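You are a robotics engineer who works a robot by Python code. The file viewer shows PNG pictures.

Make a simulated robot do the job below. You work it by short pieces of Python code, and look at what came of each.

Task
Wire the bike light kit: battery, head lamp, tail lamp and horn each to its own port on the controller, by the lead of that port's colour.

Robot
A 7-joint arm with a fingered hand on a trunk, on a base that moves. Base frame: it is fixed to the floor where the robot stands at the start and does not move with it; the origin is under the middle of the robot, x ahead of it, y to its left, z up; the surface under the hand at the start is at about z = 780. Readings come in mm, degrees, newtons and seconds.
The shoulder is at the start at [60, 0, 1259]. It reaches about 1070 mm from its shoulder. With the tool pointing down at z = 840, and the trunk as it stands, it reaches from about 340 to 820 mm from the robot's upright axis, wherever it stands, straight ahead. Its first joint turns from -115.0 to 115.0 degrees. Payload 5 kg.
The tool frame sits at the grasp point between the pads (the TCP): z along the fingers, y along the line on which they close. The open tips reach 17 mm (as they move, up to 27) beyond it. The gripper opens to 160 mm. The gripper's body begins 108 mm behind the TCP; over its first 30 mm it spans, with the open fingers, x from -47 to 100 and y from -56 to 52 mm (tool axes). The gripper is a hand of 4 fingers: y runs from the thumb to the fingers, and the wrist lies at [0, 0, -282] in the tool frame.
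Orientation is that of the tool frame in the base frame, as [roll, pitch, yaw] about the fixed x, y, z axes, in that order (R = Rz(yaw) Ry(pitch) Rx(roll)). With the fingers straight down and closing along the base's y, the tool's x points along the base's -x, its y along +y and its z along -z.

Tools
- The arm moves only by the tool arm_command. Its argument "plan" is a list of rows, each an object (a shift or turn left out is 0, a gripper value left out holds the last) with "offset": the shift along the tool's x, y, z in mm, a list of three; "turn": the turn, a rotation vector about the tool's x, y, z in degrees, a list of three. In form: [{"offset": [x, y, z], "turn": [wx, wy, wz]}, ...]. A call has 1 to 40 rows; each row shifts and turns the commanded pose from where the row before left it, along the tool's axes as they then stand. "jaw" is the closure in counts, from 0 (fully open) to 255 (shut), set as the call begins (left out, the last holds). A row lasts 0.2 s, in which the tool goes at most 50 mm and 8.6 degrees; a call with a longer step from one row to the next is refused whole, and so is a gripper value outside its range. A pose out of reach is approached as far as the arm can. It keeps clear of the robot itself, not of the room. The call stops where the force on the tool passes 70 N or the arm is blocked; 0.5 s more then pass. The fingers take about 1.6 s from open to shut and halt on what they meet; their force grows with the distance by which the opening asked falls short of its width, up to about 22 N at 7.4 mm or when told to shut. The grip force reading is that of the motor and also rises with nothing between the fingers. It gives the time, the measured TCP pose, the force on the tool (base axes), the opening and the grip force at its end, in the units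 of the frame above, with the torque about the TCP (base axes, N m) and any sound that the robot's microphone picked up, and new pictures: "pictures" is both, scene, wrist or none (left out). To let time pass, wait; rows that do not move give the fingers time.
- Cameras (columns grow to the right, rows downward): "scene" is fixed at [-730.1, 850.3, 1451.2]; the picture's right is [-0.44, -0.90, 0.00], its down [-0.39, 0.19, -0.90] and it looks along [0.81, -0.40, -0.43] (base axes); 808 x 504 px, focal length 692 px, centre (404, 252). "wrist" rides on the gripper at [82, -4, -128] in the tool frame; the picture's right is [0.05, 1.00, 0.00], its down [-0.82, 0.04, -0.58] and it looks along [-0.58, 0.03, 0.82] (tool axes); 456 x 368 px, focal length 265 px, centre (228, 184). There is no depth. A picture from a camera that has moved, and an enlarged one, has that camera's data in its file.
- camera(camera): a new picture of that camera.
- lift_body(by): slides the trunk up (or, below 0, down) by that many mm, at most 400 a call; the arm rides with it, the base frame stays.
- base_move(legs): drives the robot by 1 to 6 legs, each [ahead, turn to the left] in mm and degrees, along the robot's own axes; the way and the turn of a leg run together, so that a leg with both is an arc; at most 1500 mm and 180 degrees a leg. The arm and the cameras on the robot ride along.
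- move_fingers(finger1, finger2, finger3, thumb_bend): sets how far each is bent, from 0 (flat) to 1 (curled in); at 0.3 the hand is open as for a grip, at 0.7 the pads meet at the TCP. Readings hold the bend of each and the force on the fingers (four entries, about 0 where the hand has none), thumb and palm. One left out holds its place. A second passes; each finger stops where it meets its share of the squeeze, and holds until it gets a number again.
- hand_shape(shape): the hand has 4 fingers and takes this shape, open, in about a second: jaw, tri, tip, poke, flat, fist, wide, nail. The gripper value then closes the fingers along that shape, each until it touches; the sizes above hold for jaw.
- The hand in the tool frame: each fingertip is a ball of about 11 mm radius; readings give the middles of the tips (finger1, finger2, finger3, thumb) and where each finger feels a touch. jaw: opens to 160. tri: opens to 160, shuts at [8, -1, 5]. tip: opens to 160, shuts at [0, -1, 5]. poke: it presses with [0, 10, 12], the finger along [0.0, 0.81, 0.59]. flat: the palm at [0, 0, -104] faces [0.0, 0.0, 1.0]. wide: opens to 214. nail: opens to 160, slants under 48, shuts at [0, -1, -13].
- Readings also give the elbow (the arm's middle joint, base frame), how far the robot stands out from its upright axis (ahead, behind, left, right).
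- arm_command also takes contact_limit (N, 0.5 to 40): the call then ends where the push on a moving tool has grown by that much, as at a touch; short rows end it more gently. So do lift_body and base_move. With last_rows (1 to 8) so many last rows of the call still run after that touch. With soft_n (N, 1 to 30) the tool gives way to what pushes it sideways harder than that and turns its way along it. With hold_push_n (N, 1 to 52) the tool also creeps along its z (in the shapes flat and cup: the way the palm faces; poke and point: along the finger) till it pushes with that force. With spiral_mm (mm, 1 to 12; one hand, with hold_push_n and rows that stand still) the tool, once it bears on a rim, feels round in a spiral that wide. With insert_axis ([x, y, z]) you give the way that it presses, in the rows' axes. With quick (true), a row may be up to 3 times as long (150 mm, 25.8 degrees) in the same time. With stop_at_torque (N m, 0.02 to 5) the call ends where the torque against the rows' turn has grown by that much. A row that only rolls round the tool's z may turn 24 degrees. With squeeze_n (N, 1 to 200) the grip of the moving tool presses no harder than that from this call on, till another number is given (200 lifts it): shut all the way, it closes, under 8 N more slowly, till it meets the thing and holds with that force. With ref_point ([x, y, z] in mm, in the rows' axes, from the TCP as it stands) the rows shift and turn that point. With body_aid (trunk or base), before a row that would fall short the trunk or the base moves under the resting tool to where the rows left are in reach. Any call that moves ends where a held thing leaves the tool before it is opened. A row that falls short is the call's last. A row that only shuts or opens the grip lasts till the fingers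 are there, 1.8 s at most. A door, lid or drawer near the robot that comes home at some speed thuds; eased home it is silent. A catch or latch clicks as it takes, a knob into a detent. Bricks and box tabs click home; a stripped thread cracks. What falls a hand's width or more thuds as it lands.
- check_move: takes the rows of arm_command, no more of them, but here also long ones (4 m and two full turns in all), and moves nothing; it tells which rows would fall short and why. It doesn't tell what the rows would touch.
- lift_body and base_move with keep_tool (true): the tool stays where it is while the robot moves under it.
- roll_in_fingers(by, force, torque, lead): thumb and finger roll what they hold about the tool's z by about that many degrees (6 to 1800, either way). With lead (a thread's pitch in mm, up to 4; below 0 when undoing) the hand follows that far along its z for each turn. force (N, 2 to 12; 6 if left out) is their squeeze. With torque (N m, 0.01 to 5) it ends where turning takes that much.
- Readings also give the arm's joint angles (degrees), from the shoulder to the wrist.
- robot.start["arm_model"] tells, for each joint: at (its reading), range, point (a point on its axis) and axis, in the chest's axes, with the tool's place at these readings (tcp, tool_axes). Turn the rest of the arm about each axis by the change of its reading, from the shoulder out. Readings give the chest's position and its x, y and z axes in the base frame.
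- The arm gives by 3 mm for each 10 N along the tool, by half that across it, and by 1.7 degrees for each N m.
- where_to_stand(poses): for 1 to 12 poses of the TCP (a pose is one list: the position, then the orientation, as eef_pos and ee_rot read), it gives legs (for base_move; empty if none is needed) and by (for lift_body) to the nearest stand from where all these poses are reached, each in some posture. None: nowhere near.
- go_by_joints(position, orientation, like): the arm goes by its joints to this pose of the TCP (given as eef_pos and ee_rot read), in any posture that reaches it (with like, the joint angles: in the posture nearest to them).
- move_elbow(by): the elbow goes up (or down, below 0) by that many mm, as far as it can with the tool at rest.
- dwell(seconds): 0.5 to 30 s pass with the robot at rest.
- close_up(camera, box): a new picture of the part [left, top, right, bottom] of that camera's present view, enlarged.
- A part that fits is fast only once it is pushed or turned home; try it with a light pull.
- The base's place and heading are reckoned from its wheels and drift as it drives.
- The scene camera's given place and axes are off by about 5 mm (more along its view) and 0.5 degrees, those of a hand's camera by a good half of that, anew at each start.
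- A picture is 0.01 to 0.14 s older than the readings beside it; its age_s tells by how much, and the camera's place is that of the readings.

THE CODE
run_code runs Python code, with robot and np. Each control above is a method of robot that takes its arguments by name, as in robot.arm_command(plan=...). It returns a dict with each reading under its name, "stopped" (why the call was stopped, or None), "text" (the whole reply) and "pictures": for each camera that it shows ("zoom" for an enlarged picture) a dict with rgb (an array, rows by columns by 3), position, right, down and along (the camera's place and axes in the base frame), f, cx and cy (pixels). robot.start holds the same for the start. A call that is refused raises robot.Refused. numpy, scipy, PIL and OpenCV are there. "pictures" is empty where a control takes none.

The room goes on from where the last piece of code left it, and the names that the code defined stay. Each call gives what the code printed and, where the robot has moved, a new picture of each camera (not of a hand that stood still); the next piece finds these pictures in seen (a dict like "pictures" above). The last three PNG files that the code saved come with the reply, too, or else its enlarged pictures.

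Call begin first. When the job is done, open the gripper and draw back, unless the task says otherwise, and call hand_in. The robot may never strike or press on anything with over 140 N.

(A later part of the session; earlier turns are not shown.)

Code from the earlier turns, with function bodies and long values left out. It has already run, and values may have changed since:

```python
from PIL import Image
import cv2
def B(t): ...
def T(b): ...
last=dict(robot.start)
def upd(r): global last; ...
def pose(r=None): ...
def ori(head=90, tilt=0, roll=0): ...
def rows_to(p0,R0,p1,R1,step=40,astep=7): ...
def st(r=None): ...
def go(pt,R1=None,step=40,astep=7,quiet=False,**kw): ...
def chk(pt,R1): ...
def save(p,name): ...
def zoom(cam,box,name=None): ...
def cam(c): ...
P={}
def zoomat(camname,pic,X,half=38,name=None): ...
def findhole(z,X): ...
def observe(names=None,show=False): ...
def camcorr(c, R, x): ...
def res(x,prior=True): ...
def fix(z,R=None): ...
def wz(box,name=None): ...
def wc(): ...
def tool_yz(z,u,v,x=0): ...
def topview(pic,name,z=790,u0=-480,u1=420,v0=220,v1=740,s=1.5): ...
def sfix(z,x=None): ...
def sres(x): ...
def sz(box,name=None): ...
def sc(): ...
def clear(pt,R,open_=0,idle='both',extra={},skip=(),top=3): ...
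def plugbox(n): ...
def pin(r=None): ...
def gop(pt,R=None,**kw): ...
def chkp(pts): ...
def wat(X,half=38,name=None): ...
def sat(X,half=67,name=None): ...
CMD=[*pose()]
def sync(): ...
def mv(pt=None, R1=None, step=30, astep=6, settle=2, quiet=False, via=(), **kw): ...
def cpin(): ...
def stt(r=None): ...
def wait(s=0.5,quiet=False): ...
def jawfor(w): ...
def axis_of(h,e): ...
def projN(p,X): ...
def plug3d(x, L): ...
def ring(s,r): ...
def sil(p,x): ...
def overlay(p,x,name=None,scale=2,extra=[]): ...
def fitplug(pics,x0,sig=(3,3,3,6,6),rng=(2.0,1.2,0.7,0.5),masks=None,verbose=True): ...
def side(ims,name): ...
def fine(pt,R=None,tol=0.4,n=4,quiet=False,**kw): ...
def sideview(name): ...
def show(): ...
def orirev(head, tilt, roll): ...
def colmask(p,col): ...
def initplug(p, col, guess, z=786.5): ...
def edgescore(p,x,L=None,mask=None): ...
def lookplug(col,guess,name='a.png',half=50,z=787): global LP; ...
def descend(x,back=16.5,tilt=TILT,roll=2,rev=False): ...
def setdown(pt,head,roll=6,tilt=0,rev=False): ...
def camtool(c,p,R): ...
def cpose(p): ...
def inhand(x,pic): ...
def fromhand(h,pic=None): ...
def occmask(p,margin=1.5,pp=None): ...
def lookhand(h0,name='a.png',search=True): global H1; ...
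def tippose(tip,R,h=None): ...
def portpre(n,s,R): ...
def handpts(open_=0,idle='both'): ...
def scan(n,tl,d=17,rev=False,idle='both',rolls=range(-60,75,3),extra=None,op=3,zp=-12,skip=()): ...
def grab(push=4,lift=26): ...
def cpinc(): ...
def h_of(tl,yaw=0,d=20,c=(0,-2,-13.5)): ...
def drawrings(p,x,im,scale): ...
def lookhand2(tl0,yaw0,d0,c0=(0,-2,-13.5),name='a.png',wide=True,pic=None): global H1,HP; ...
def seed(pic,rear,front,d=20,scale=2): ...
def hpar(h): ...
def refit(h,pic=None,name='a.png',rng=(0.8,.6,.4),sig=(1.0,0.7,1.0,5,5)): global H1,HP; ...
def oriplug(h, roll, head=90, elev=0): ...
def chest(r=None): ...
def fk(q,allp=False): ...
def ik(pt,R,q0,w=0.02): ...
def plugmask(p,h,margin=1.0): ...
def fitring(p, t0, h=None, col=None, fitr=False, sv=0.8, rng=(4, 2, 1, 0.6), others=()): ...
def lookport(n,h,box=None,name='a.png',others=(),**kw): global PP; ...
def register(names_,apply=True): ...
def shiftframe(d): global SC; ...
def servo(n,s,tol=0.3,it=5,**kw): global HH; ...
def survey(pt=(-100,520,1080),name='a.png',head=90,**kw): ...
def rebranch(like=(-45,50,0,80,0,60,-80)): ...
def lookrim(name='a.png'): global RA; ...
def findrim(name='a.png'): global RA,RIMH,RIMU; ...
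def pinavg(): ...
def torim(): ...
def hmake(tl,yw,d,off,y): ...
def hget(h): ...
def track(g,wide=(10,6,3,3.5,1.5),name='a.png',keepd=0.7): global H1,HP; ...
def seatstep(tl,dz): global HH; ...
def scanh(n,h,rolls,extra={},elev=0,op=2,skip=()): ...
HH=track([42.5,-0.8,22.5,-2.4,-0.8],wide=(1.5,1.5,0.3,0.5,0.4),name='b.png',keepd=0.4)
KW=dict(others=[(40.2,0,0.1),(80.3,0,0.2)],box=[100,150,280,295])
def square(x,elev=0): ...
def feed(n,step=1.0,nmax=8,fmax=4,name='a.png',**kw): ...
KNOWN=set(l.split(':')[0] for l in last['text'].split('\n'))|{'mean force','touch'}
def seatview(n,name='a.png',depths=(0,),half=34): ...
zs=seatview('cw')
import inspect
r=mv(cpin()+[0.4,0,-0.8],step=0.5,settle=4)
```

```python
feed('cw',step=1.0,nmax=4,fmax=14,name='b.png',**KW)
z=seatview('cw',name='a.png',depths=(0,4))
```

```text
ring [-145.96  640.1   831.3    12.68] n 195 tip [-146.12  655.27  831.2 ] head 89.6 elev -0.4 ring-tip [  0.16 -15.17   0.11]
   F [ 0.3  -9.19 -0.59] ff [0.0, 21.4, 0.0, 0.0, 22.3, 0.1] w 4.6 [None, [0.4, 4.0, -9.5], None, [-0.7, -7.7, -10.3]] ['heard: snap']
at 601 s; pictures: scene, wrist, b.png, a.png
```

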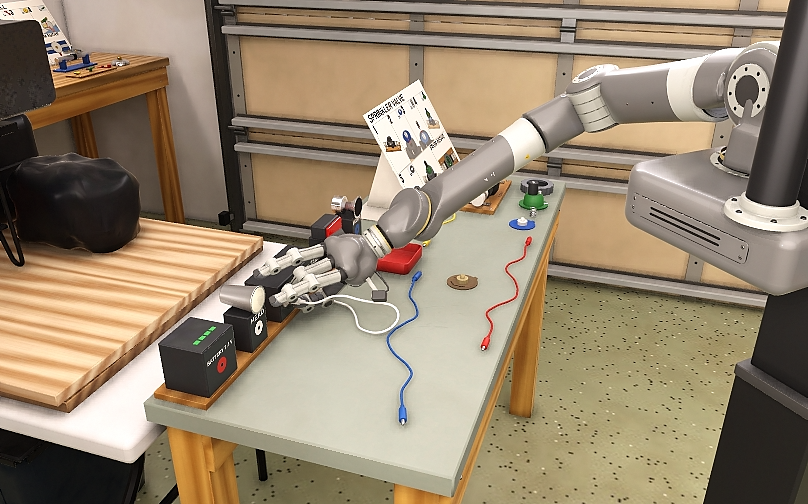

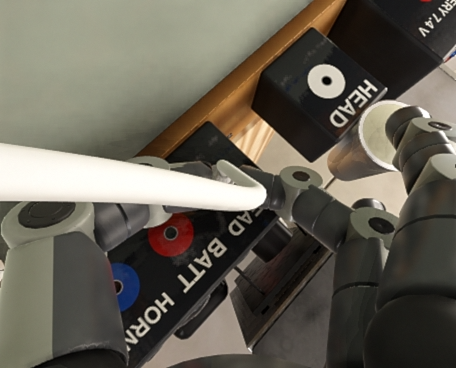

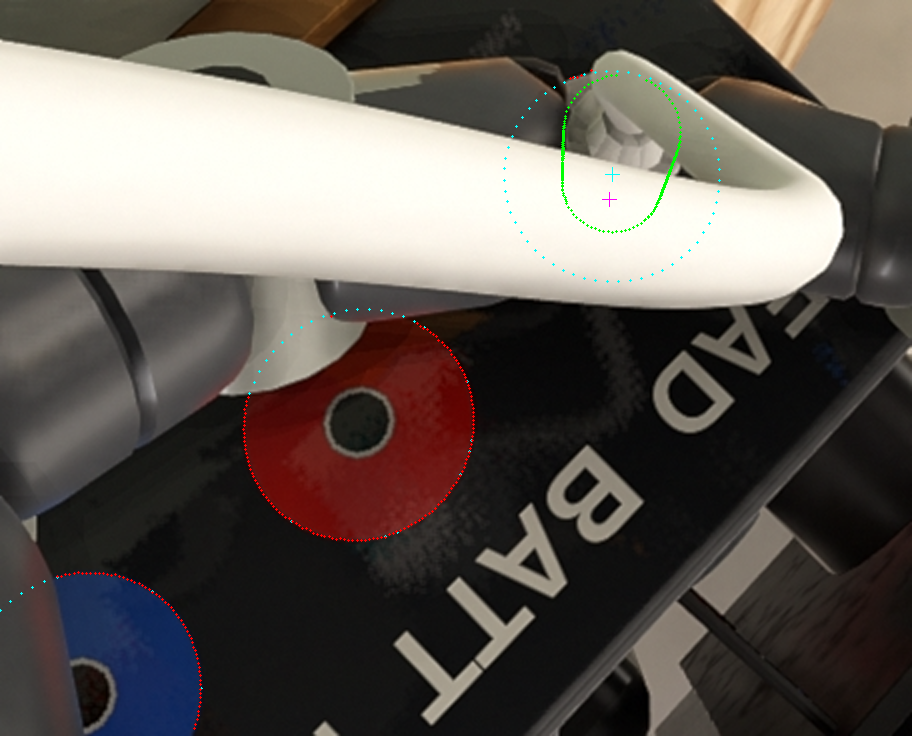

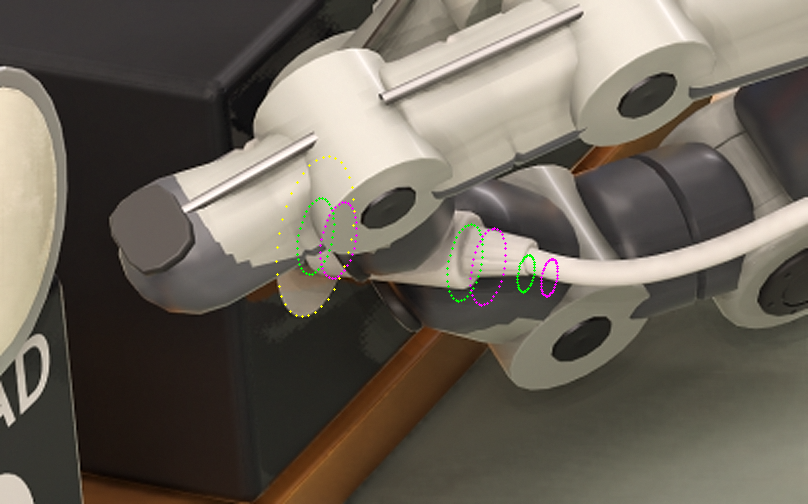

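```python
feed('cw',step=1.0,nmax=1,fmax=14,name=None,**KW)
for i in range(7):
    r=mv(cpin()+[0,-1,0],step=0.5,settle=3,quiet=True)
    F=T(r['mean force']);extra=[l for l in r['text'].split('\n') if l.split(':')[0] not in KNOWN]
    print(pin(r),F,extra)
    if F[1]>2.0:break
z=seatview('cw',name='a.png',depths=(0,4))
```

```text
ring [-145.92  640.11  831.31   12.69] n 195 tip [-146.1   655.41  831.2 ] head 89.6 elev -0.4 ring-tip [  0.18 -15.3    0.11]
   F [ 0.3  -8.6  -0.87] ff [0.0, 21.3, 0.0, 0.1, 22.3, 0.1] w 4.6 [None, [-0.2, 4.6, -9.1], None, [-1.3, -8.2, -10.4]] []
[-143.9   623.18  832.62] [ 0.66 -8.54 -0.64] []
[-143.92  623.16  832.62] [ 0.44 -7.28 -0.87] []
[-143.92  623.01  832.71] [ 0.31 -3.66 -1.07] []
[-143.7   622.7   832.76] [ 0.05 -1.81 -0.14] []
[-144.97  622.4   831.86] [0.28 1.86 0.27] []
[-145.04  622.47  831.66] [ 0.36  2.27 -0.02] []
at 610 s; pictures: scene, wrist, a.png
```

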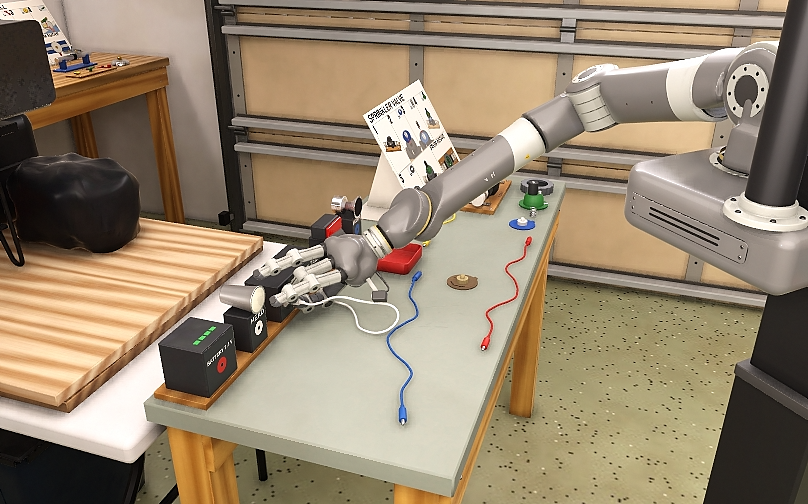

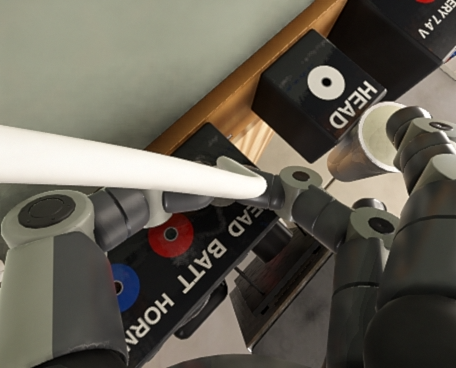

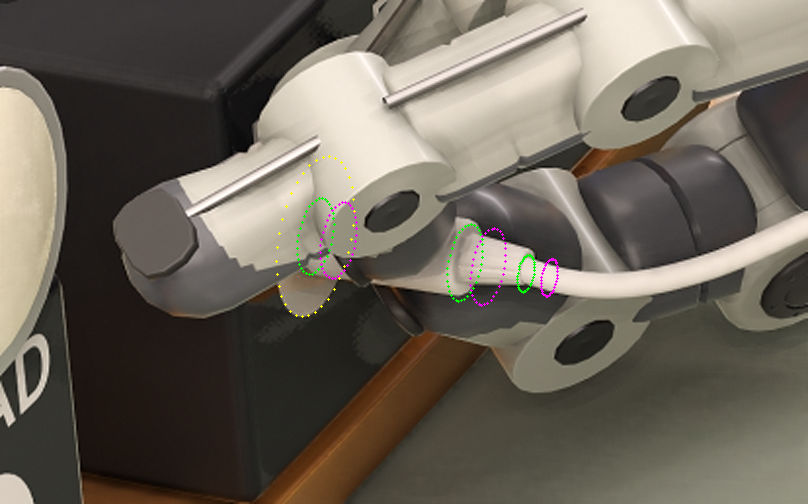

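```python
r=mv(cpin()+[0,1.5,0],step=0.5,settle=3)
print(jawfor(20), jawfor(24))
r=mv(jaw=jawfor(19),settle=5)
show()
zT=T(CMD[1][:,2]);print(zT)
z=seatview('cw',name='a.png',depths=(0,))
```

```text
t 611.3 pin [-144.97  622.54  831.66] err [-2.01 -0.75 -0.35] [-0.3  -0.11 -0.27] F [0.07 0.35 0.7 ] w 4.6 gf 10.5 ff [0.0, 10.5, 0.0, 0.0, 10.4, 0.0]  {'touch': [None, [1.2, 3.5, -11.1], None, [0.8, -7.0, -11.9]]}
223 217
t 613.5 pin [-145.11  622.68  831.56] err [-2.16 -0.61 -0.45] [-0.3  -0.11 -0.27] F [-0.28 -0.29  0.3 ] w 19.9 gf 0.1 ff [0.0, 0.1, 0.0, 0.0, 0.1, 0.0]  
nail [[29.9, 125.4, -14.9], [0.0, 19.9, -11.9], [-29.1, 124.5, -14.3], [-0.4, -22.2, -13.8]] w 19.9 gf 0.1 [0.0, 0.1, 0.0, 0.0, 0.1, 0.0] None
[-0.56  0.67 -0.49]
at 614 s; pictures: scene, wrist, a.png
```

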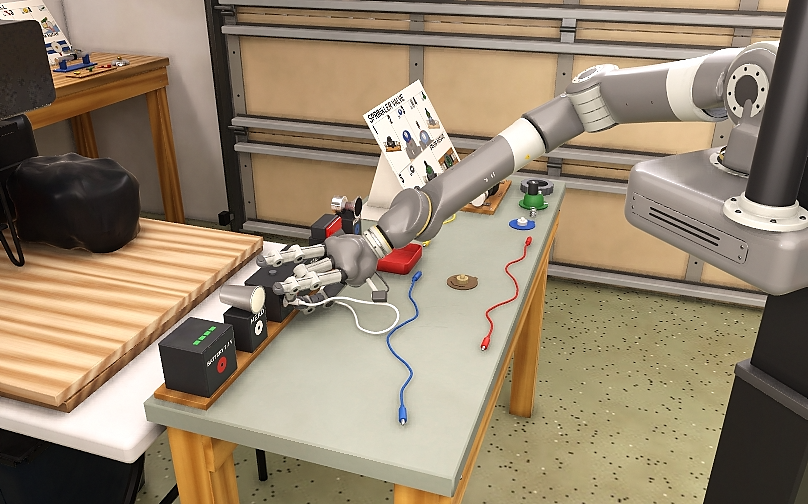

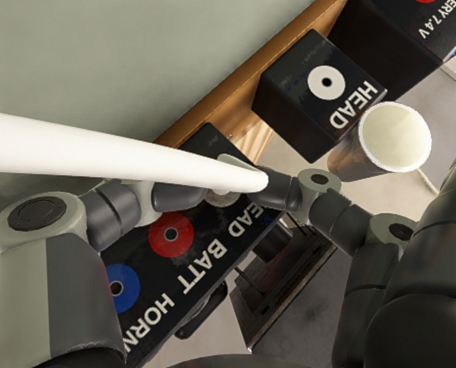

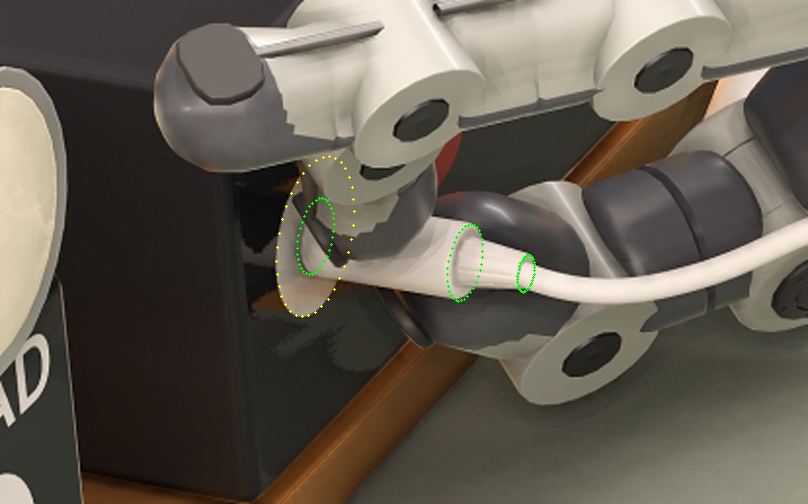

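```python
r=mv(cpin()-40*zT,step=4,contact_limit=3)
z=sat(T(P['cw'])+[30,-70,0],150);Image.fromarray(z['rgb']).save('a.png')
```

```text
t 616.1 pin [-122.12  597.13  851.66] err [-1.54  0.7   0.2 ] [-0.3  -0.11 -0.27] F [-0.36  0.35 -0.1 ] w 19.9 gf 0.2 ff [0.1, 0.1, 0.0, 0.1, 0.0, 0.0]
at 616 s; pictures: scene, wrist, a.png
```

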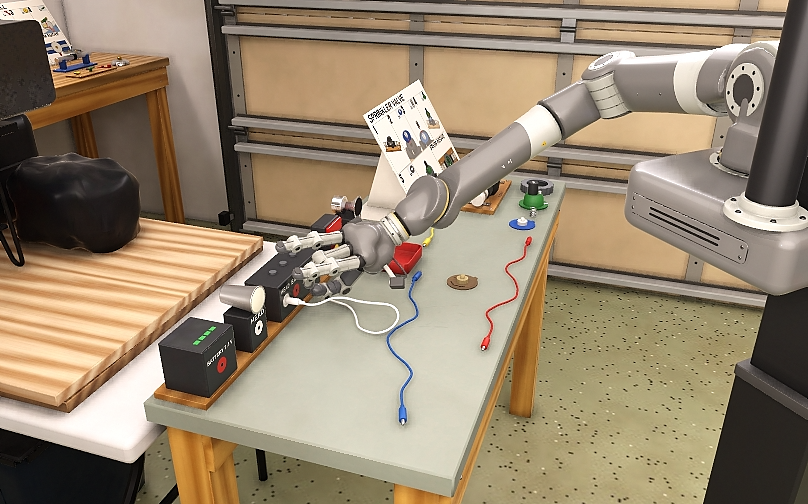

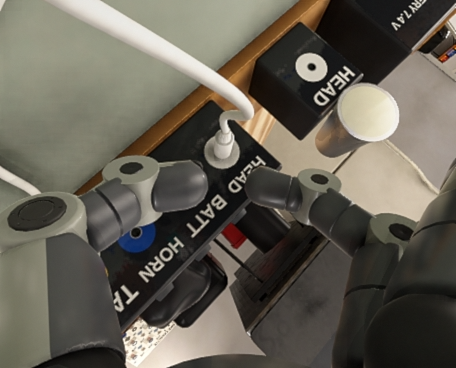

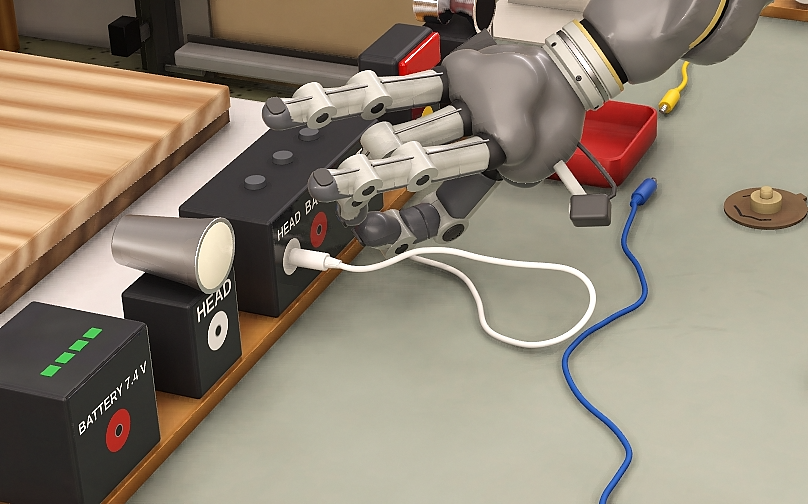

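```python
r=mv(cpin()+[20,-30,70],step=15)
r=mv([-60,540,960],ori(90,20,0),step=25)
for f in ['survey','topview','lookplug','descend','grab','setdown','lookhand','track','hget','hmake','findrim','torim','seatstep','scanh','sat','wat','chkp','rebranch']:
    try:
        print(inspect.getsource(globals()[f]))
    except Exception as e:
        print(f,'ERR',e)
```

```text
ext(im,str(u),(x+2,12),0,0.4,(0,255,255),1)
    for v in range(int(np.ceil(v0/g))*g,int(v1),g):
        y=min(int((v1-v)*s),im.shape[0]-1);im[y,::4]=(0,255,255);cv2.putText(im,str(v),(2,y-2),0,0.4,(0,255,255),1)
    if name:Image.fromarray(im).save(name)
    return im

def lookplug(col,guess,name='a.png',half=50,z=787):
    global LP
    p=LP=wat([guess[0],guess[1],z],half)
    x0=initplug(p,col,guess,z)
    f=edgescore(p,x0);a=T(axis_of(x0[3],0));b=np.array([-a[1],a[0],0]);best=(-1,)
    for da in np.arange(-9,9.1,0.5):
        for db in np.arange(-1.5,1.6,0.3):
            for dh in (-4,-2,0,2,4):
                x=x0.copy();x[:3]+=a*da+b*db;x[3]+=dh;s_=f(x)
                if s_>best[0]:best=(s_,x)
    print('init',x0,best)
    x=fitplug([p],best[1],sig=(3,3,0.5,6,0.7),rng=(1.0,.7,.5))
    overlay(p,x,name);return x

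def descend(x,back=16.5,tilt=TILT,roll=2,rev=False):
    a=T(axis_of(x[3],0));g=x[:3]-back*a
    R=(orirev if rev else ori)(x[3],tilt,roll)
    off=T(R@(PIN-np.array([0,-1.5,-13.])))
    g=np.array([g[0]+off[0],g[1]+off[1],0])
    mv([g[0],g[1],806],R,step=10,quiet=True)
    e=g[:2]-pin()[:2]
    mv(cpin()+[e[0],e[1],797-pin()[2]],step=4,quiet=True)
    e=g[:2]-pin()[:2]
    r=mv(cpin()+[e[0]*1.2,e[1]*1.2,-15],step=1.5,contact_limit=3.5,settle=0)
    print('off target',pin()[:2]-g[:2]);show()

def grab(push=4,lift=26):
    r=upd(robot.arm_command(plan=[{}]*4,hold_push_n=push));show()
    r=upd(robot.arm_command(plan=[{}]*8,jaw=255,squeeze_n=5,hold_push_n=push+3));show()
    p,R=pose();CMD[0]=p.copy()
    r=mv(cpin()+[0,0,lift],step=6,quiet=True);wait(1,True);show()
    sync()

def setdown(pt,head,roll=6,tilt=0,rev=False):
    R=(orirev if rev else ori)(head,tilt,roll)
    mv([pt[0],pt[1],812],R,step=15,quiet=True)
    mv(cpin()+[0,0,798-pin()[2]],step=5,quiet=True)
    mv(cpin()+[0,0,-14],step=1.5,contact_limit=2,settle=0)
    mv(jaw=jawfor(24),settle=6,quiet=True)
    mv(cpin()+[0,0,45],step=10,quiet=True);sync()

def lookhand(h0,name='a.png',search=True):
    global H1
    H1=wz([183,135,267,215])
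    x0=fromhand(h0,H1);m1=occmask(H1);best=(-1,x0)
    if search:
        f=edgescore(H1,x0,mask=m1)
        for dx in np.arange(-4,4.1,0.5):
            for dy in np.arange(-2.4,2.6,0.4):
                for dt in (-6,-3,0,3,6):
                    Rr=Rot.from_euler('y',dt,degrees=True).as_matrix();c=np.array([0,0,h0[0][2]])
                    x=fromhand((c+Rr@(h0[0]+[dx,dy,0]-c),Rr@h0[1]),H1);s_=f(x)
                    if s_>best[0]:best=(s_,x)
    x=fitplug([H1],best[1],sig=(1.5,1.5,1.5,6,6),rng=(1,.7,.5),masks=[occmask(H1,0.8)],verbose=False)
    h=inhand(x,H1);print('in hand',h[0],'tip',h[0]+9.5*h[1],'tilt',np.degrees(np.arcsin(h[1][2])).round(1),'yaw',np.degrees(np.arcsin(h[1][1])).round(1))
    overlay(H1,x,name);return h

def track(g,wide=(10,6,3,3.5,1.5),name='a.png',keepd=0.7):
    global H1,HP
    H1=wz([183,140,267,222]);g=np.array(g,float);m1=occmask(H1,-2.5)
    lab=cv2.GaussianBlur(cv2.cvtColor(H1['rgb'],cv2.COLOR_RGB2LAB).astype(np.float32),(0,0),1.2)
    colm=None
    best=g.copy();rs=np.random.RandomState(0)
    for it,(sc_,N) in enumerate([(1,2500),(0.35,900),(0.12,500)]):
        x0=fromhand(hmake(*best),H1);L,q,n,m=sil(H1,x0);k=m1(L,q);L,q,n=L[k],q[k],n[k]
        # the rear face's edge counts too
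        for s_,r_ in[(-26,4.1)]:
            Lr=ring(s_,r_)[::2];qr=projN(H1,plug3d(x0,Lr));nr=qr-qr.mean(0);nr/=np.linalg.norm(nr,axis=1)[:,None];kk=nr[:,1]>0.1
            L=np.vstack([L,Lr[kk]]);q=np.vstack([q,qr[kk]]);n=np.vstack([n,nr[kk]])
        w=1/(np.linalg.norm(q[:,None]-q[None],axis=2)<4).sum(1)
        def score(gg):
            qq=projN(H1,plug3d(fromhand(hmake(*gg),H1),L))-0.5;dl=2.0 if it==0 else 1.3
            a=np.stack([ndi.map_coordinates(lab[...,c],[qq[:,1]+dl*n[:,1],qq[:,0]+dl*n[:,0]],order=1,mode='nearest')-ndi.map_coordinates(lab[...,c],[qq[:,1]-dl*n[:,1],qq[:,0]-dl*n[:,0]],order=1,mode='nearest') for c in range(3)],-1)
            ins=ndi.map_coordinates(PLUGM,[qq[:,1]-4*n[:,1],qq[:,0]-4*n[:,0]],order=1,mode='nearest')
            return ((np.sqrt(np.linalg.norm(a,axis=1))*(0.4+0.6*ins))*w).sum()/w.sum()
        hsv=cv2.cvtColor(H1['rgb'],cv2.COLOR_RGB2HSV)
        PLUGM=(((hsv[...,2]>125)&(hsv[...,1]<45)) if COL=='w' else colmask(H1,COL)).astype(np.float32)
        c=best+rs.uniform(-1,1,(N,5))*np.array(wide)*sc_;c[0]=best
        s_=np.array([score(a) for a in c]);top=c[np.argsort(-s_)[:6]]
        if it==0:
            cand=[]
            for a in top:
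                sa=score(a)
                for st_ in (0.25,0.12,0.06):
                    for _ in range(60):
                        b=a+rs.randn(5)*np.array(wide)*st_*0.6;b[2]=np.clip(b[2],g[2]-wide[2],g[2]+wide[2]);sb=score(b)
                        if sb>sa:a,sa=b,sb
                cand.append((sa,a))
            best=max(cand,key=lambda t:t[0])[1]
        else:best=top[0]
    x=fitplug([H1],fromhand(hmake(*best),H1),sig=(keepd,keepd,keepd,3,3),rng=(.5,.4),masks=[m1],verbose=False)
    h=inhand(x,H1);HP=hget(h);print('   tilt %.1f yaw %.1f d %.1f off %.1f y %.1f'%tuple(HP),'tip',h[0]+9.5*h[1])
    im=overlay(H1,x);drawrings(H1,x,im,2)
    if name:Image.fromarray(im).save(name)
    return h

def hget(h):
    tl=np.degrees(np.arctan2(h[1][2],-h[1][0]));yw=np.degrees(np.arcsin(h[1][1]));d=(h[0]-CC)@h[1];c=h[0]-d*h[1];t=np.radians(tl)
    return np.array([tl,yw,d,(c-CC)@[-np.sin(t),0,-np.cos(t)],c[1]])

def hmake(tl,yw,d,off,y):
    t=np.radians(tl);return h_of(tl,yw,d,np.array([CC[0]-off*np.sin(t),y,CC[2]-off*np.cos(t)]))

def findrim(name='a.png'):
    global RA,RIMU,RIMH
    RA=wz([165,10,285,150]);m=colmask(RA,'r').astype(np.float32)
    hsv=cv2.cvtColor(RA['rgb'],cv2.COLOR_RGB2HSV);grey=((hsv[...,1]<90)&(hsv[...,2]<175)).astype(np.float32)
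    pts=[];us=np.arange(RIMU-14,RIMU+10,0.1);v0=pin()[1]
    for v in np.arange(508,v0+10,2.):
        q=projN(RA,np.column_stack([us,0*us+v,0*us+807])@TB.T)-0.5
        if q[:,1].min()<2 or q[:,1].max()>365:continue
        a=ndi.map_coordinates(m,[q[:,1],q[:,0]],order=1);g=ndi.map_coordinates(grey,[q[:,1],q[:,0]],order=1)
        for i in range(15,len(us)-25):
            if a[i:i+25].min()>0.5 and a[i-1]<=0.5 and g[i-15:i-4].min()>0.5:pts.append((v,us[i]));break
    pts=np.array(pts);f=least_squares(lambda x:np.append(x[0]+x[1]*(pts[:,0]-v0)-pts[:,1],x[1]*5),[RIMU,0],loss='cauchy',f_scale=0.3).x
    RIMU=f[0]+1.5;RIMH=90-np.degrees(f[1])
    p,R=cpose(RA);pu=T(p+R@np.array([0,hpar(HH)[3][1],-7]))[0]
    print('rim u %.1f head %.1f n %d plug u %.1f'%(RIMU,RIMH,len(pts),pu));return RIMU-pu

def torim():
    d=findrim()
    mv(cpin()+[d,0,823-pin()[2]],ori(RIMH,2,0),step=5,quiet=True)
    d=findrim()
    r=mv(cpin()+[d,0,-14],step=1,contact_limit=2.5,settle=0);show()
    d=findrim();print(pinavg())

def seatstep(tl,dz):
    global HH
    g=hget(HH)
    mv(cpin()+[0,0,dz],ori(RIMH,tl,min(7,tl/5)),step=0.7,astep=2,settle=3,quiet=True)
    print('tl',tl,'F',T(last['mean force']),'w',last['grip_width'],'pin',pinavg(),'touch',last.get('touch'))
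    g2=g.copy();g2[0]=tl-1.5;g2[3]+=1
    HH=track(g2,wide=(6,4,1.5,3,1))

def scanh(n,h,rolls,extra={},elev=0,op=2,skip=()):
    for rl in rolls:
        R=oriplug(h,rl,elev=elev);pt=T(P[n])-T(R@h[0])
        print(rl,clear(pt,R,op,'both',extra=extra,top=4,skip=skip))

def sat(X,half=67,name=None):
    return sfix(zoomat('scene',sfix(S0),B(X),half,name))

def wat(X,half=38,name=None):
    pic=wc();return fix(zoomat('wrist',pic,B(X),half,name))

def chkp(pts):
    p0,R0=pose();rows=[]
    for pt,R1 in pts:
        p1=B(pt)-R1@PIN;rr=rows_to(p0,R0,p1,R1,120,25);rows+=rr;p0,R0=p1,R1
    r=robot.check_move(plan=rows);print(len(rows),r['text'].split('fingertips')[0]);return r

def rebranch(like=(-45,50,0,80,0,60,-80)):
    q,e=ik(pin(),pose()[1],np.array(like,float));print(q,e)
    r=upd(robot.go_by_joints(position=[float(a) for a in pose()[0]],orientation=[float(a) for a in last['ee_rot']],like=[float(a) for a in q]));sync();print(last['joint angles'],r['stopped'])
at 620 s; pictures: scene, wrist
```

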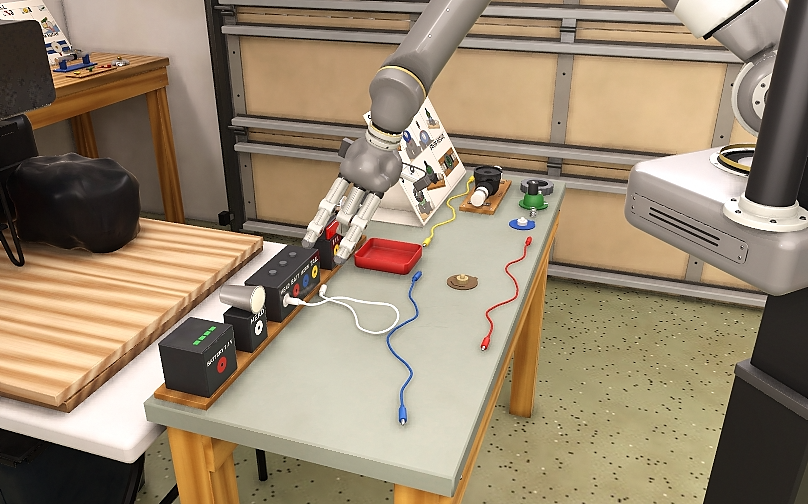

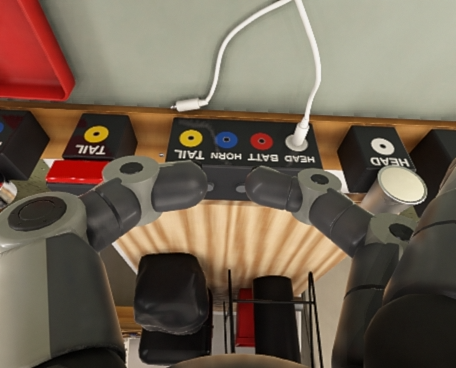

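```python
PIN=np.array([0,-1.5,-7.])
A=survey()
print(last['joint angles'])
```

```text
[-41.7, 53.7, 6.8, 59.2, -38.3, 105.8, -119.9]
at 623 s; pictures: scene, wrist, a.png
```

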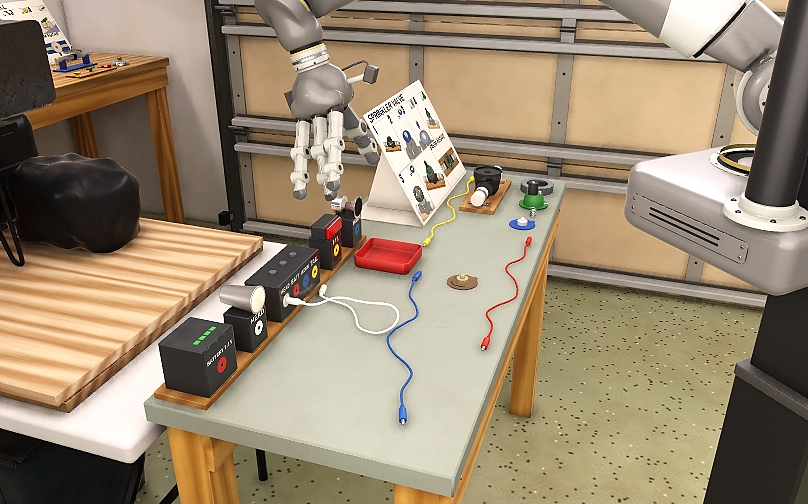

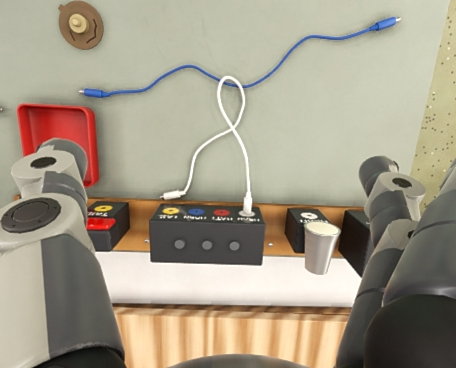

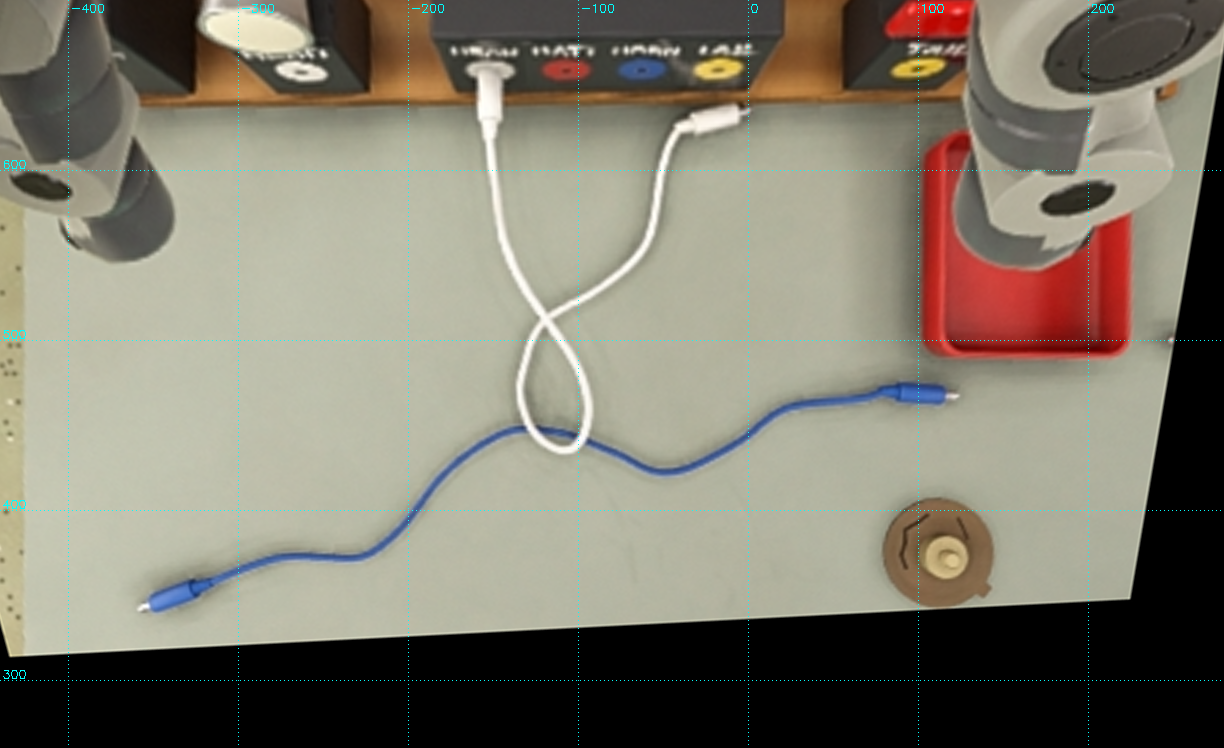

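```python
EX={'cwp':[-153,-139,600,641,824,838],'cwc':[-150,-135,520,600,826,840]}
for hd in (260,240,220):
  for tl in (0,-10):
    print(hd,tl,clear([-57,568,787],ori(hd,tl,1),6,'rel',extra=EX,top=4,skip=('table',)))
print([j['range'] for j in robot.start['arm_model']['joints']] if 'joints' in robot.start['arm_model'] else robot.start['arm_model'])
r=chkp([([-60,520,1000],ori(170,0,0)),([-57,540,900],ori(260,0,0)),([-57,568,790],ori(260,0,0)),([10,470,800],ori(230,0,0))])
```

```text
260 0 [(-8.1, 'cwc', 'th'), (7.5, 'cwp', 'th'), (22.0, 'tray', 'f1'), (25.9, 'ctl', 'cam')]
260 -10 [(-10.0, 'cwc', 'th'), (15.6, 'cwp', 'th'), (22.6, 'tray', 'f1'), (32.7, 'tray', 'f3')]
240 0 [(0.9, 'cwc', 'th'), (4.6, 'cwp', 'th'), (20.4, 'ctl', 'th'), (25.9, 'ctl', 'cam')]
240 -10 [(-4.7, 'cwc', 'th'), (0.2, 'cwp', 'th'), (28.5, 'tray', 'f1'), (28.9, 'ctl', 'th')]
220 0 [(1.1, 'ctl', 'th'), (15.5, 'board', 'th'), (20.6, 'cwp', 'th'), (24.3, 'cwc', 'th')]
220 -10 [(7.4, 'ctl', 'th'), (13.0, 'cwp', 'th'), (14.5, 'cwc', 'th'), (17.5, 'board', 'th')]
{'at': [-5.01, 19.58, -20.35, 115.26, -5.2, 54.42, -125.03], 'range': [[-112.0, 112.0], [-18.0, 155.0], [-147.0, 147.0], [2.0, 147.0], [-164.0, 164.0], [-164.0, 164.0], [-172.0, 172.0]], 'point': [[59.9, -0.1, -99.9], [59.9, -0.1, 0.1], [98.7, 3.3, 109.4], [225.1, 0.6, 352.2], [338.0, -35.1, 294.2], [520.0, -103.5, 110.7], [520.1, -103.5, 40.7]], 'axis': [[0.0, 0.0, -1.0], [-0.0874, 0.9962, 0.0], [0.3339, 0.0293, 0.9422], [0.2444, 0.9627, -0.1165], [0.6808, -0.2559, -0.6863], [0.4971, 0.7091, -0.5001], [0.0002, 0.0, -1.0]], 'slides': [False, False, False, False, False, False, False], 'tcp': [520.1, -103.5, -171.0], 'tool_axes': [[-1.0, 0.0, -0.0002], [0.0, 1.0, 0.0], [0.0002, 0.0, -1.0]]}
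11 would fall short: row 5, 6, 7, 8, 9, 10, 11 (row 5: joint 7 at its end (1 is at the shoulder); short by 10.0 mm and 9.0 degrees; another posture of the arm reaches the last pose; with body_aid the robot looks for a place from which the rows are in reach)
at 623 s; pictures: scene, wrist
```

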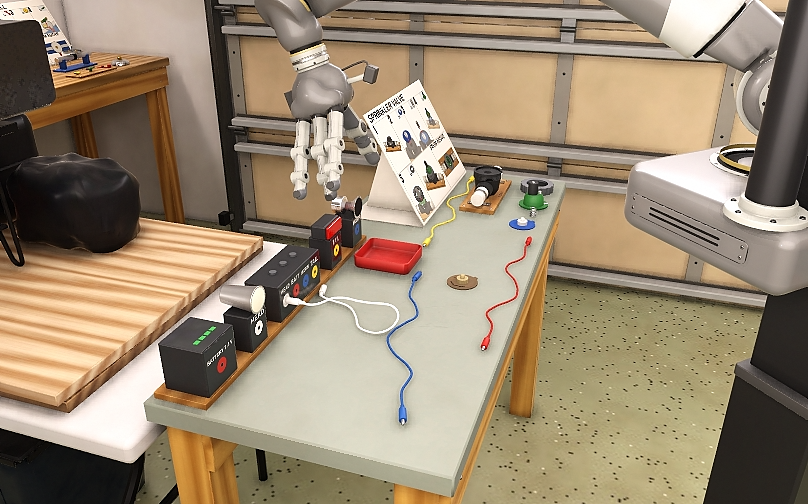

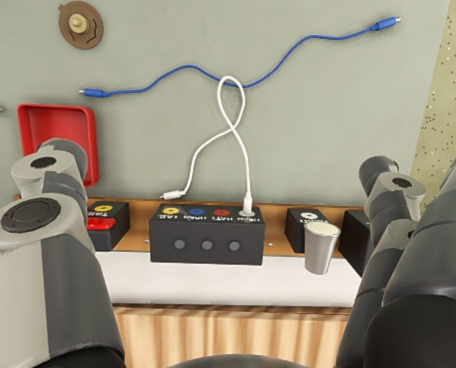

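```python
r=chkp([([-60,500,1000],ori(0,0,0)),([-60,520,960],ori(-90,0,0)),([-60,545,900],ori(235,0,0)),([-62,555,790],ori(235,0,0)),([10,450,800],ori(235,0,0))])
if 'short' not in r['text']:
    mv([-58,545,875],ori(235,0,0.5),via=[([-60,500,1000],ori(0,0,0)),([-60,520,960],ori(-90,0,0)),([-58,540,920],ori(235,0,0))],astep=8,jaw=jawfor(26))
    wait(0.5);A=wc();topview(A,'a.png',z=783,u0=-180,u1=60,v0=440,v1=660,s=4)
    print(last['joint angles'])
    z=sat([-70,560,800],110);Image.fromarray(z['rgb']).save('b.png')
```

```text
13 every row is in reach

t 629.7 pin [-59.4  546.65 874.69] err [-1.4   1.64 -0.31] [-0.   -0.   -0.14] F [-0.14 -0.14 -1.2 ] w 26.1 gf 0.0 ff [0.0, 0.0, 0.0, 0.0, 0.0, 0.1]  
t 630.2 pin [-59.76 546.56 874.49] err [-1.75  1.57 -0.51] [ 0.08 -0.06 -0.14] F [-0.57  0.42  0.5 ] w 26.1 gf 0.0 ff [0.1, 0.1, 0.0, 0.0, 0.0, 0.0]  
[-64.4, 67.2, -37.9, 78.5, 30.6, 59.1, 78.7]
at 630 s; pictures: scene, wrist, a.png, b.png
```

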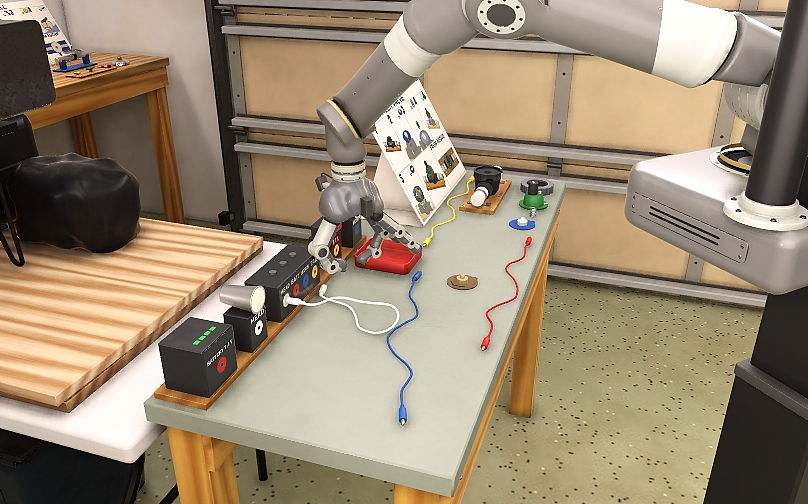

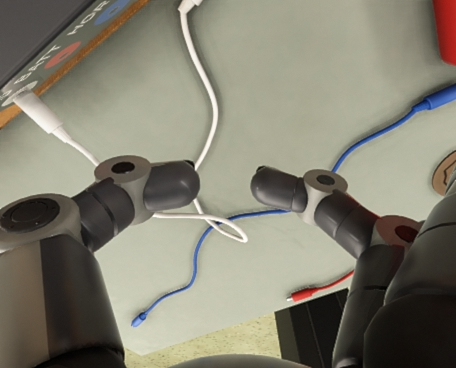

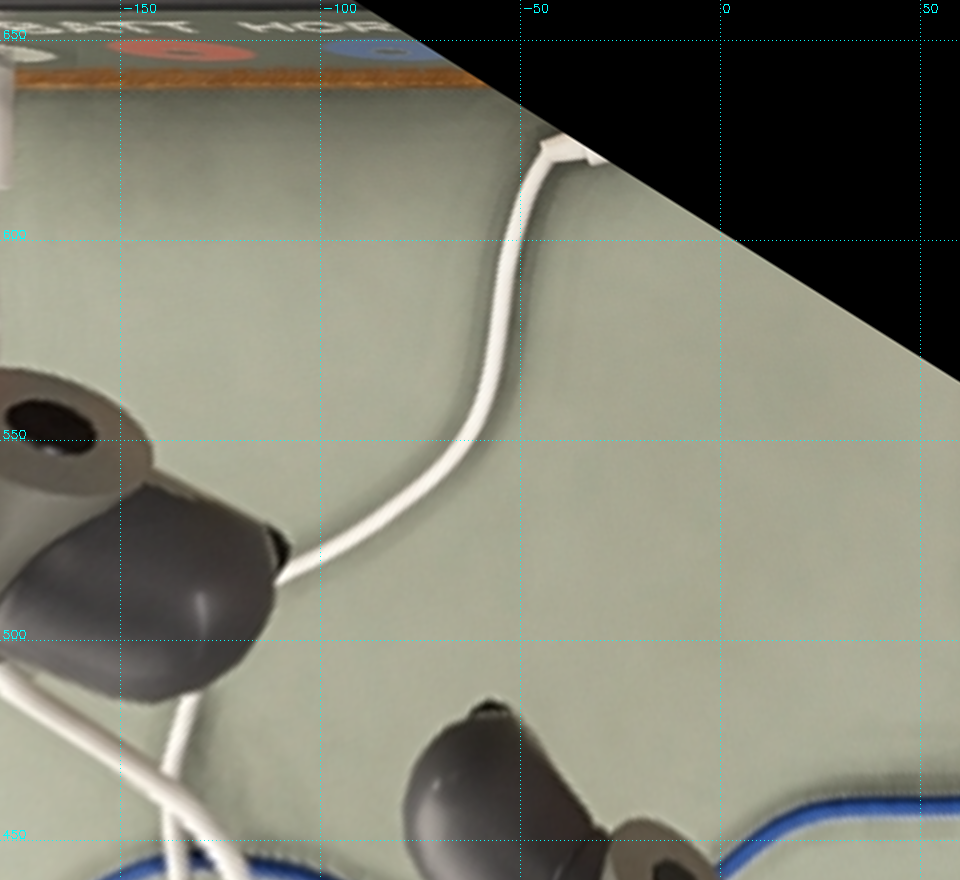

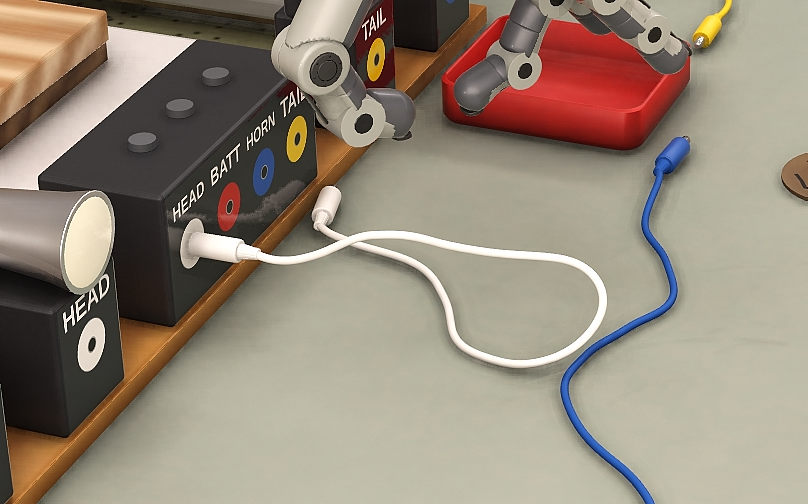

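```python
R=ori(238,0,2.5)
mv([-62,552,812],R,step=12,contact_limit=4)
e=np.array([-63,551])-pin()[:2]
mv(cpin()+[e[0],e[1],797-pin()[2]],step=4)
r=mv(cpin()+[0,0,-15],step=1.5,contact_limit=3.5,settle=0);show()
r=upd(robot.arm_command(plan=[{}]*4,hold_push_n=3));show()
r=upd(robot.arm_command(plan=[{}]*8,jaw=255,squeeze_n=4,hold_push_n=4));show()
p,R_=pose();CMD[0]=p.copy()
r=mv(cpin()+[0,0,14],step=4);wait(0.5,True);show()
z=sat([-70,560,800],110);Image.fromarray(z['rgb']).save('b.png')
```

```text
t 633.2 pin [-60.99 552.39 813.22] err [1.01 0.35 1.23] [-0.36 -0.01 -0.04] F [-0.64  0.35  0.1 ] w 26.1 gf 0.1 ff [0.0, 0.1, 0.0, 0.0, 0.0, 0.0]  
t 634.7 pin [-66.33 549.77 797.02] err [-2.32 -0.87  1.25] [-0.22  0.02 -0.04] F [ 0.65 -1.05  0.1 ] w 26.1 gf 0.0 ff [0.1, 0.0, 0.0, 0.1, 0.0, 0.0]  
t 637.1 pin [-67.26 552.23 786.33] err [0. 0. 0.] [0. 0. 0.] F [ 0.   -0.42  1.8 ] w 26.3 gf 0.0 ff [0.1, 0.0, 0.1, 0.1, 2.1, 0.0] STOP: stopped in row 10: the force on the tool changed by as much as was asked; the commanded pose now lies on the row's line, as far along as the tool got {'touch': [None, None, None, [0.6, -26.5, -2.1]]}
nail [[29.9, 125.4, -14.9], [0.3, 22.3, -12.2], [-29.5, 124.4, -14.3], [-0.4, -25.3, -13.8]] w 26.3 gf 0.0 [0.1, 0.0, 0.1, 0.1, 2.1, 0.0] [None, None, None, [0.6, -26.5, -2.1]]
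nail [[29.9, 125.4, -14.9], [0.3, 22.3, -12.2], [-29.5, 124.4, -14.3], [0.0, -25.6, -13.8]] w 26.3 gf 0.0 [0.0, 0.0, 0.1, 0.1, 2.7, 0.0] [None, None, None, [-0.8, -25.7, -2.3]]
nail [[30.0, 107.8, -2.9], [-0.2, 6.2, -11.1], [-29.9, 113.2, -5.0], [0.7, -13.1, -13.1]] w 0.0 gf 4.0 [1.2, 0.1, 0.0, 0.0, 0.0, 0.0] [[29.4, 108.1, 7.2], None, None, None]
t 642.9 pin [-66.3  550.4  797.62] err [-1.28  0.27 -2.6 ] [ 0.1  -0.41  0.  ] F [-0.36  0.49 -0.7 ] w 0.0 gf 3.6 ff [0.0, 0.0, 0.1, 0.0, 0.1, 0.1]  
nail [[29.7, 105.5, -1.2], [-0.2, 6.2, -11.1], [-29.5, 106.3, -1.2], [0.7, -13.1, -13.1]] w 0.0 gf 3.7 [0.0, 0.0, 0.0, 0.0, 0.0, 0.1] None
at 644 s; pictures: scene, wrist, b.png
```

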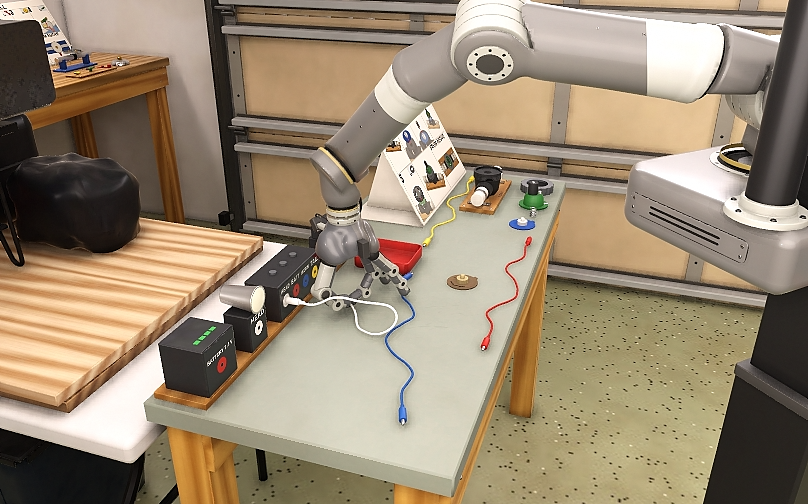

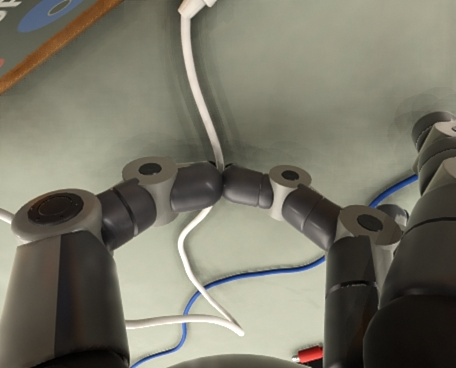

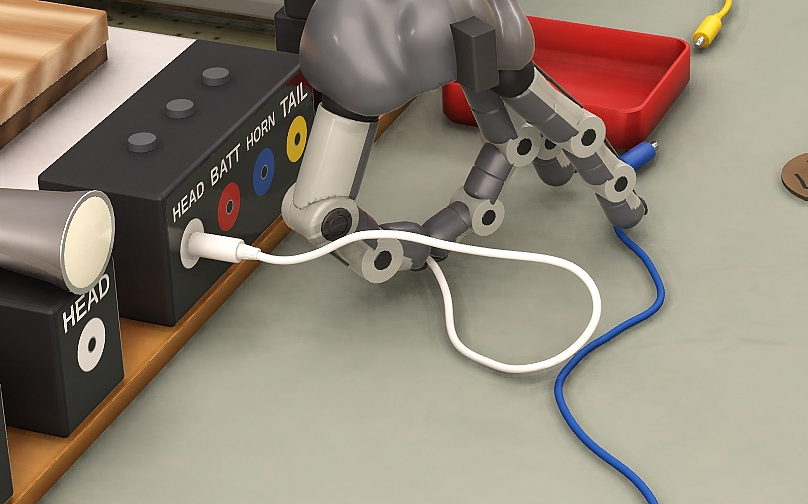

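```python
mv(cpin()+[0,0,22],step=6,quiet=True)
mv([-15,500,822],ori(232,0,4),step=8,contact_limit=3)
z=sat([-70,520,800],130);Image.fromarray(z['rgb']).save('b.png')
```

```text
t 648.4 pin [-18.59 501.91 820.57] err [-3.58  1.9  -1.42] [-0.06 -0.08  0.06] F [ 0.28 -0.14  1.  ] w 0.0 gf 4.1 ff [0.0, 0.0, 0.1, 0.0, 0.0, 0.0]
at 648 s; pictures: scene, wrist, b.png
```

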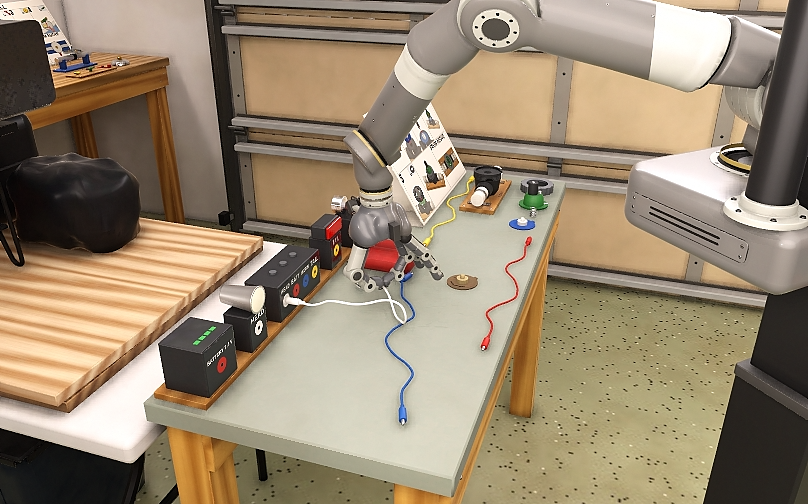

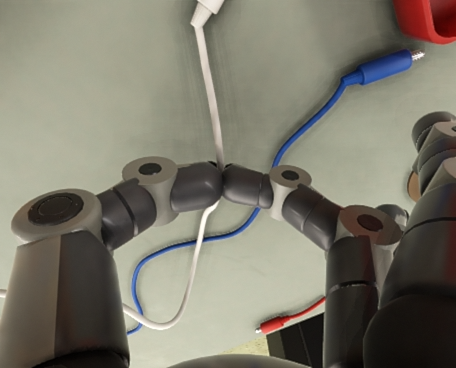

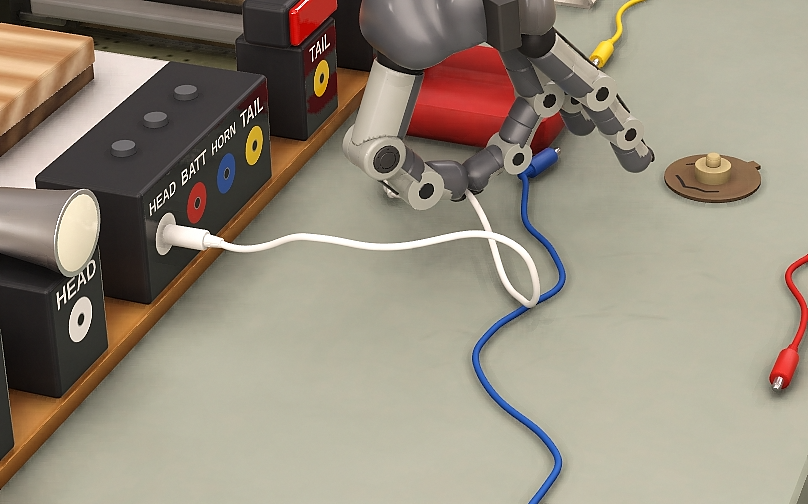

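```python
mv([0,440,822],ori(195,0,4),step=8,astep=3,contact_limit=3)
z=sat([-50,480,800],150);Image.fromarray(z['rgb']).save('b.png')
```

```text
t 651.6 pin [ -1.86 441.78 821.79] err [-1.83  1.82 -0.22] [ 0.37 -0.21 -0.04] F [-0.57  0.13  0.3 ] w 0.0 gf 3.9 ff [0.0, 0.0, 0.0, 0.0, 0.0, 0.0]
at 652 s; pictures: scene, wrist, b.png
```

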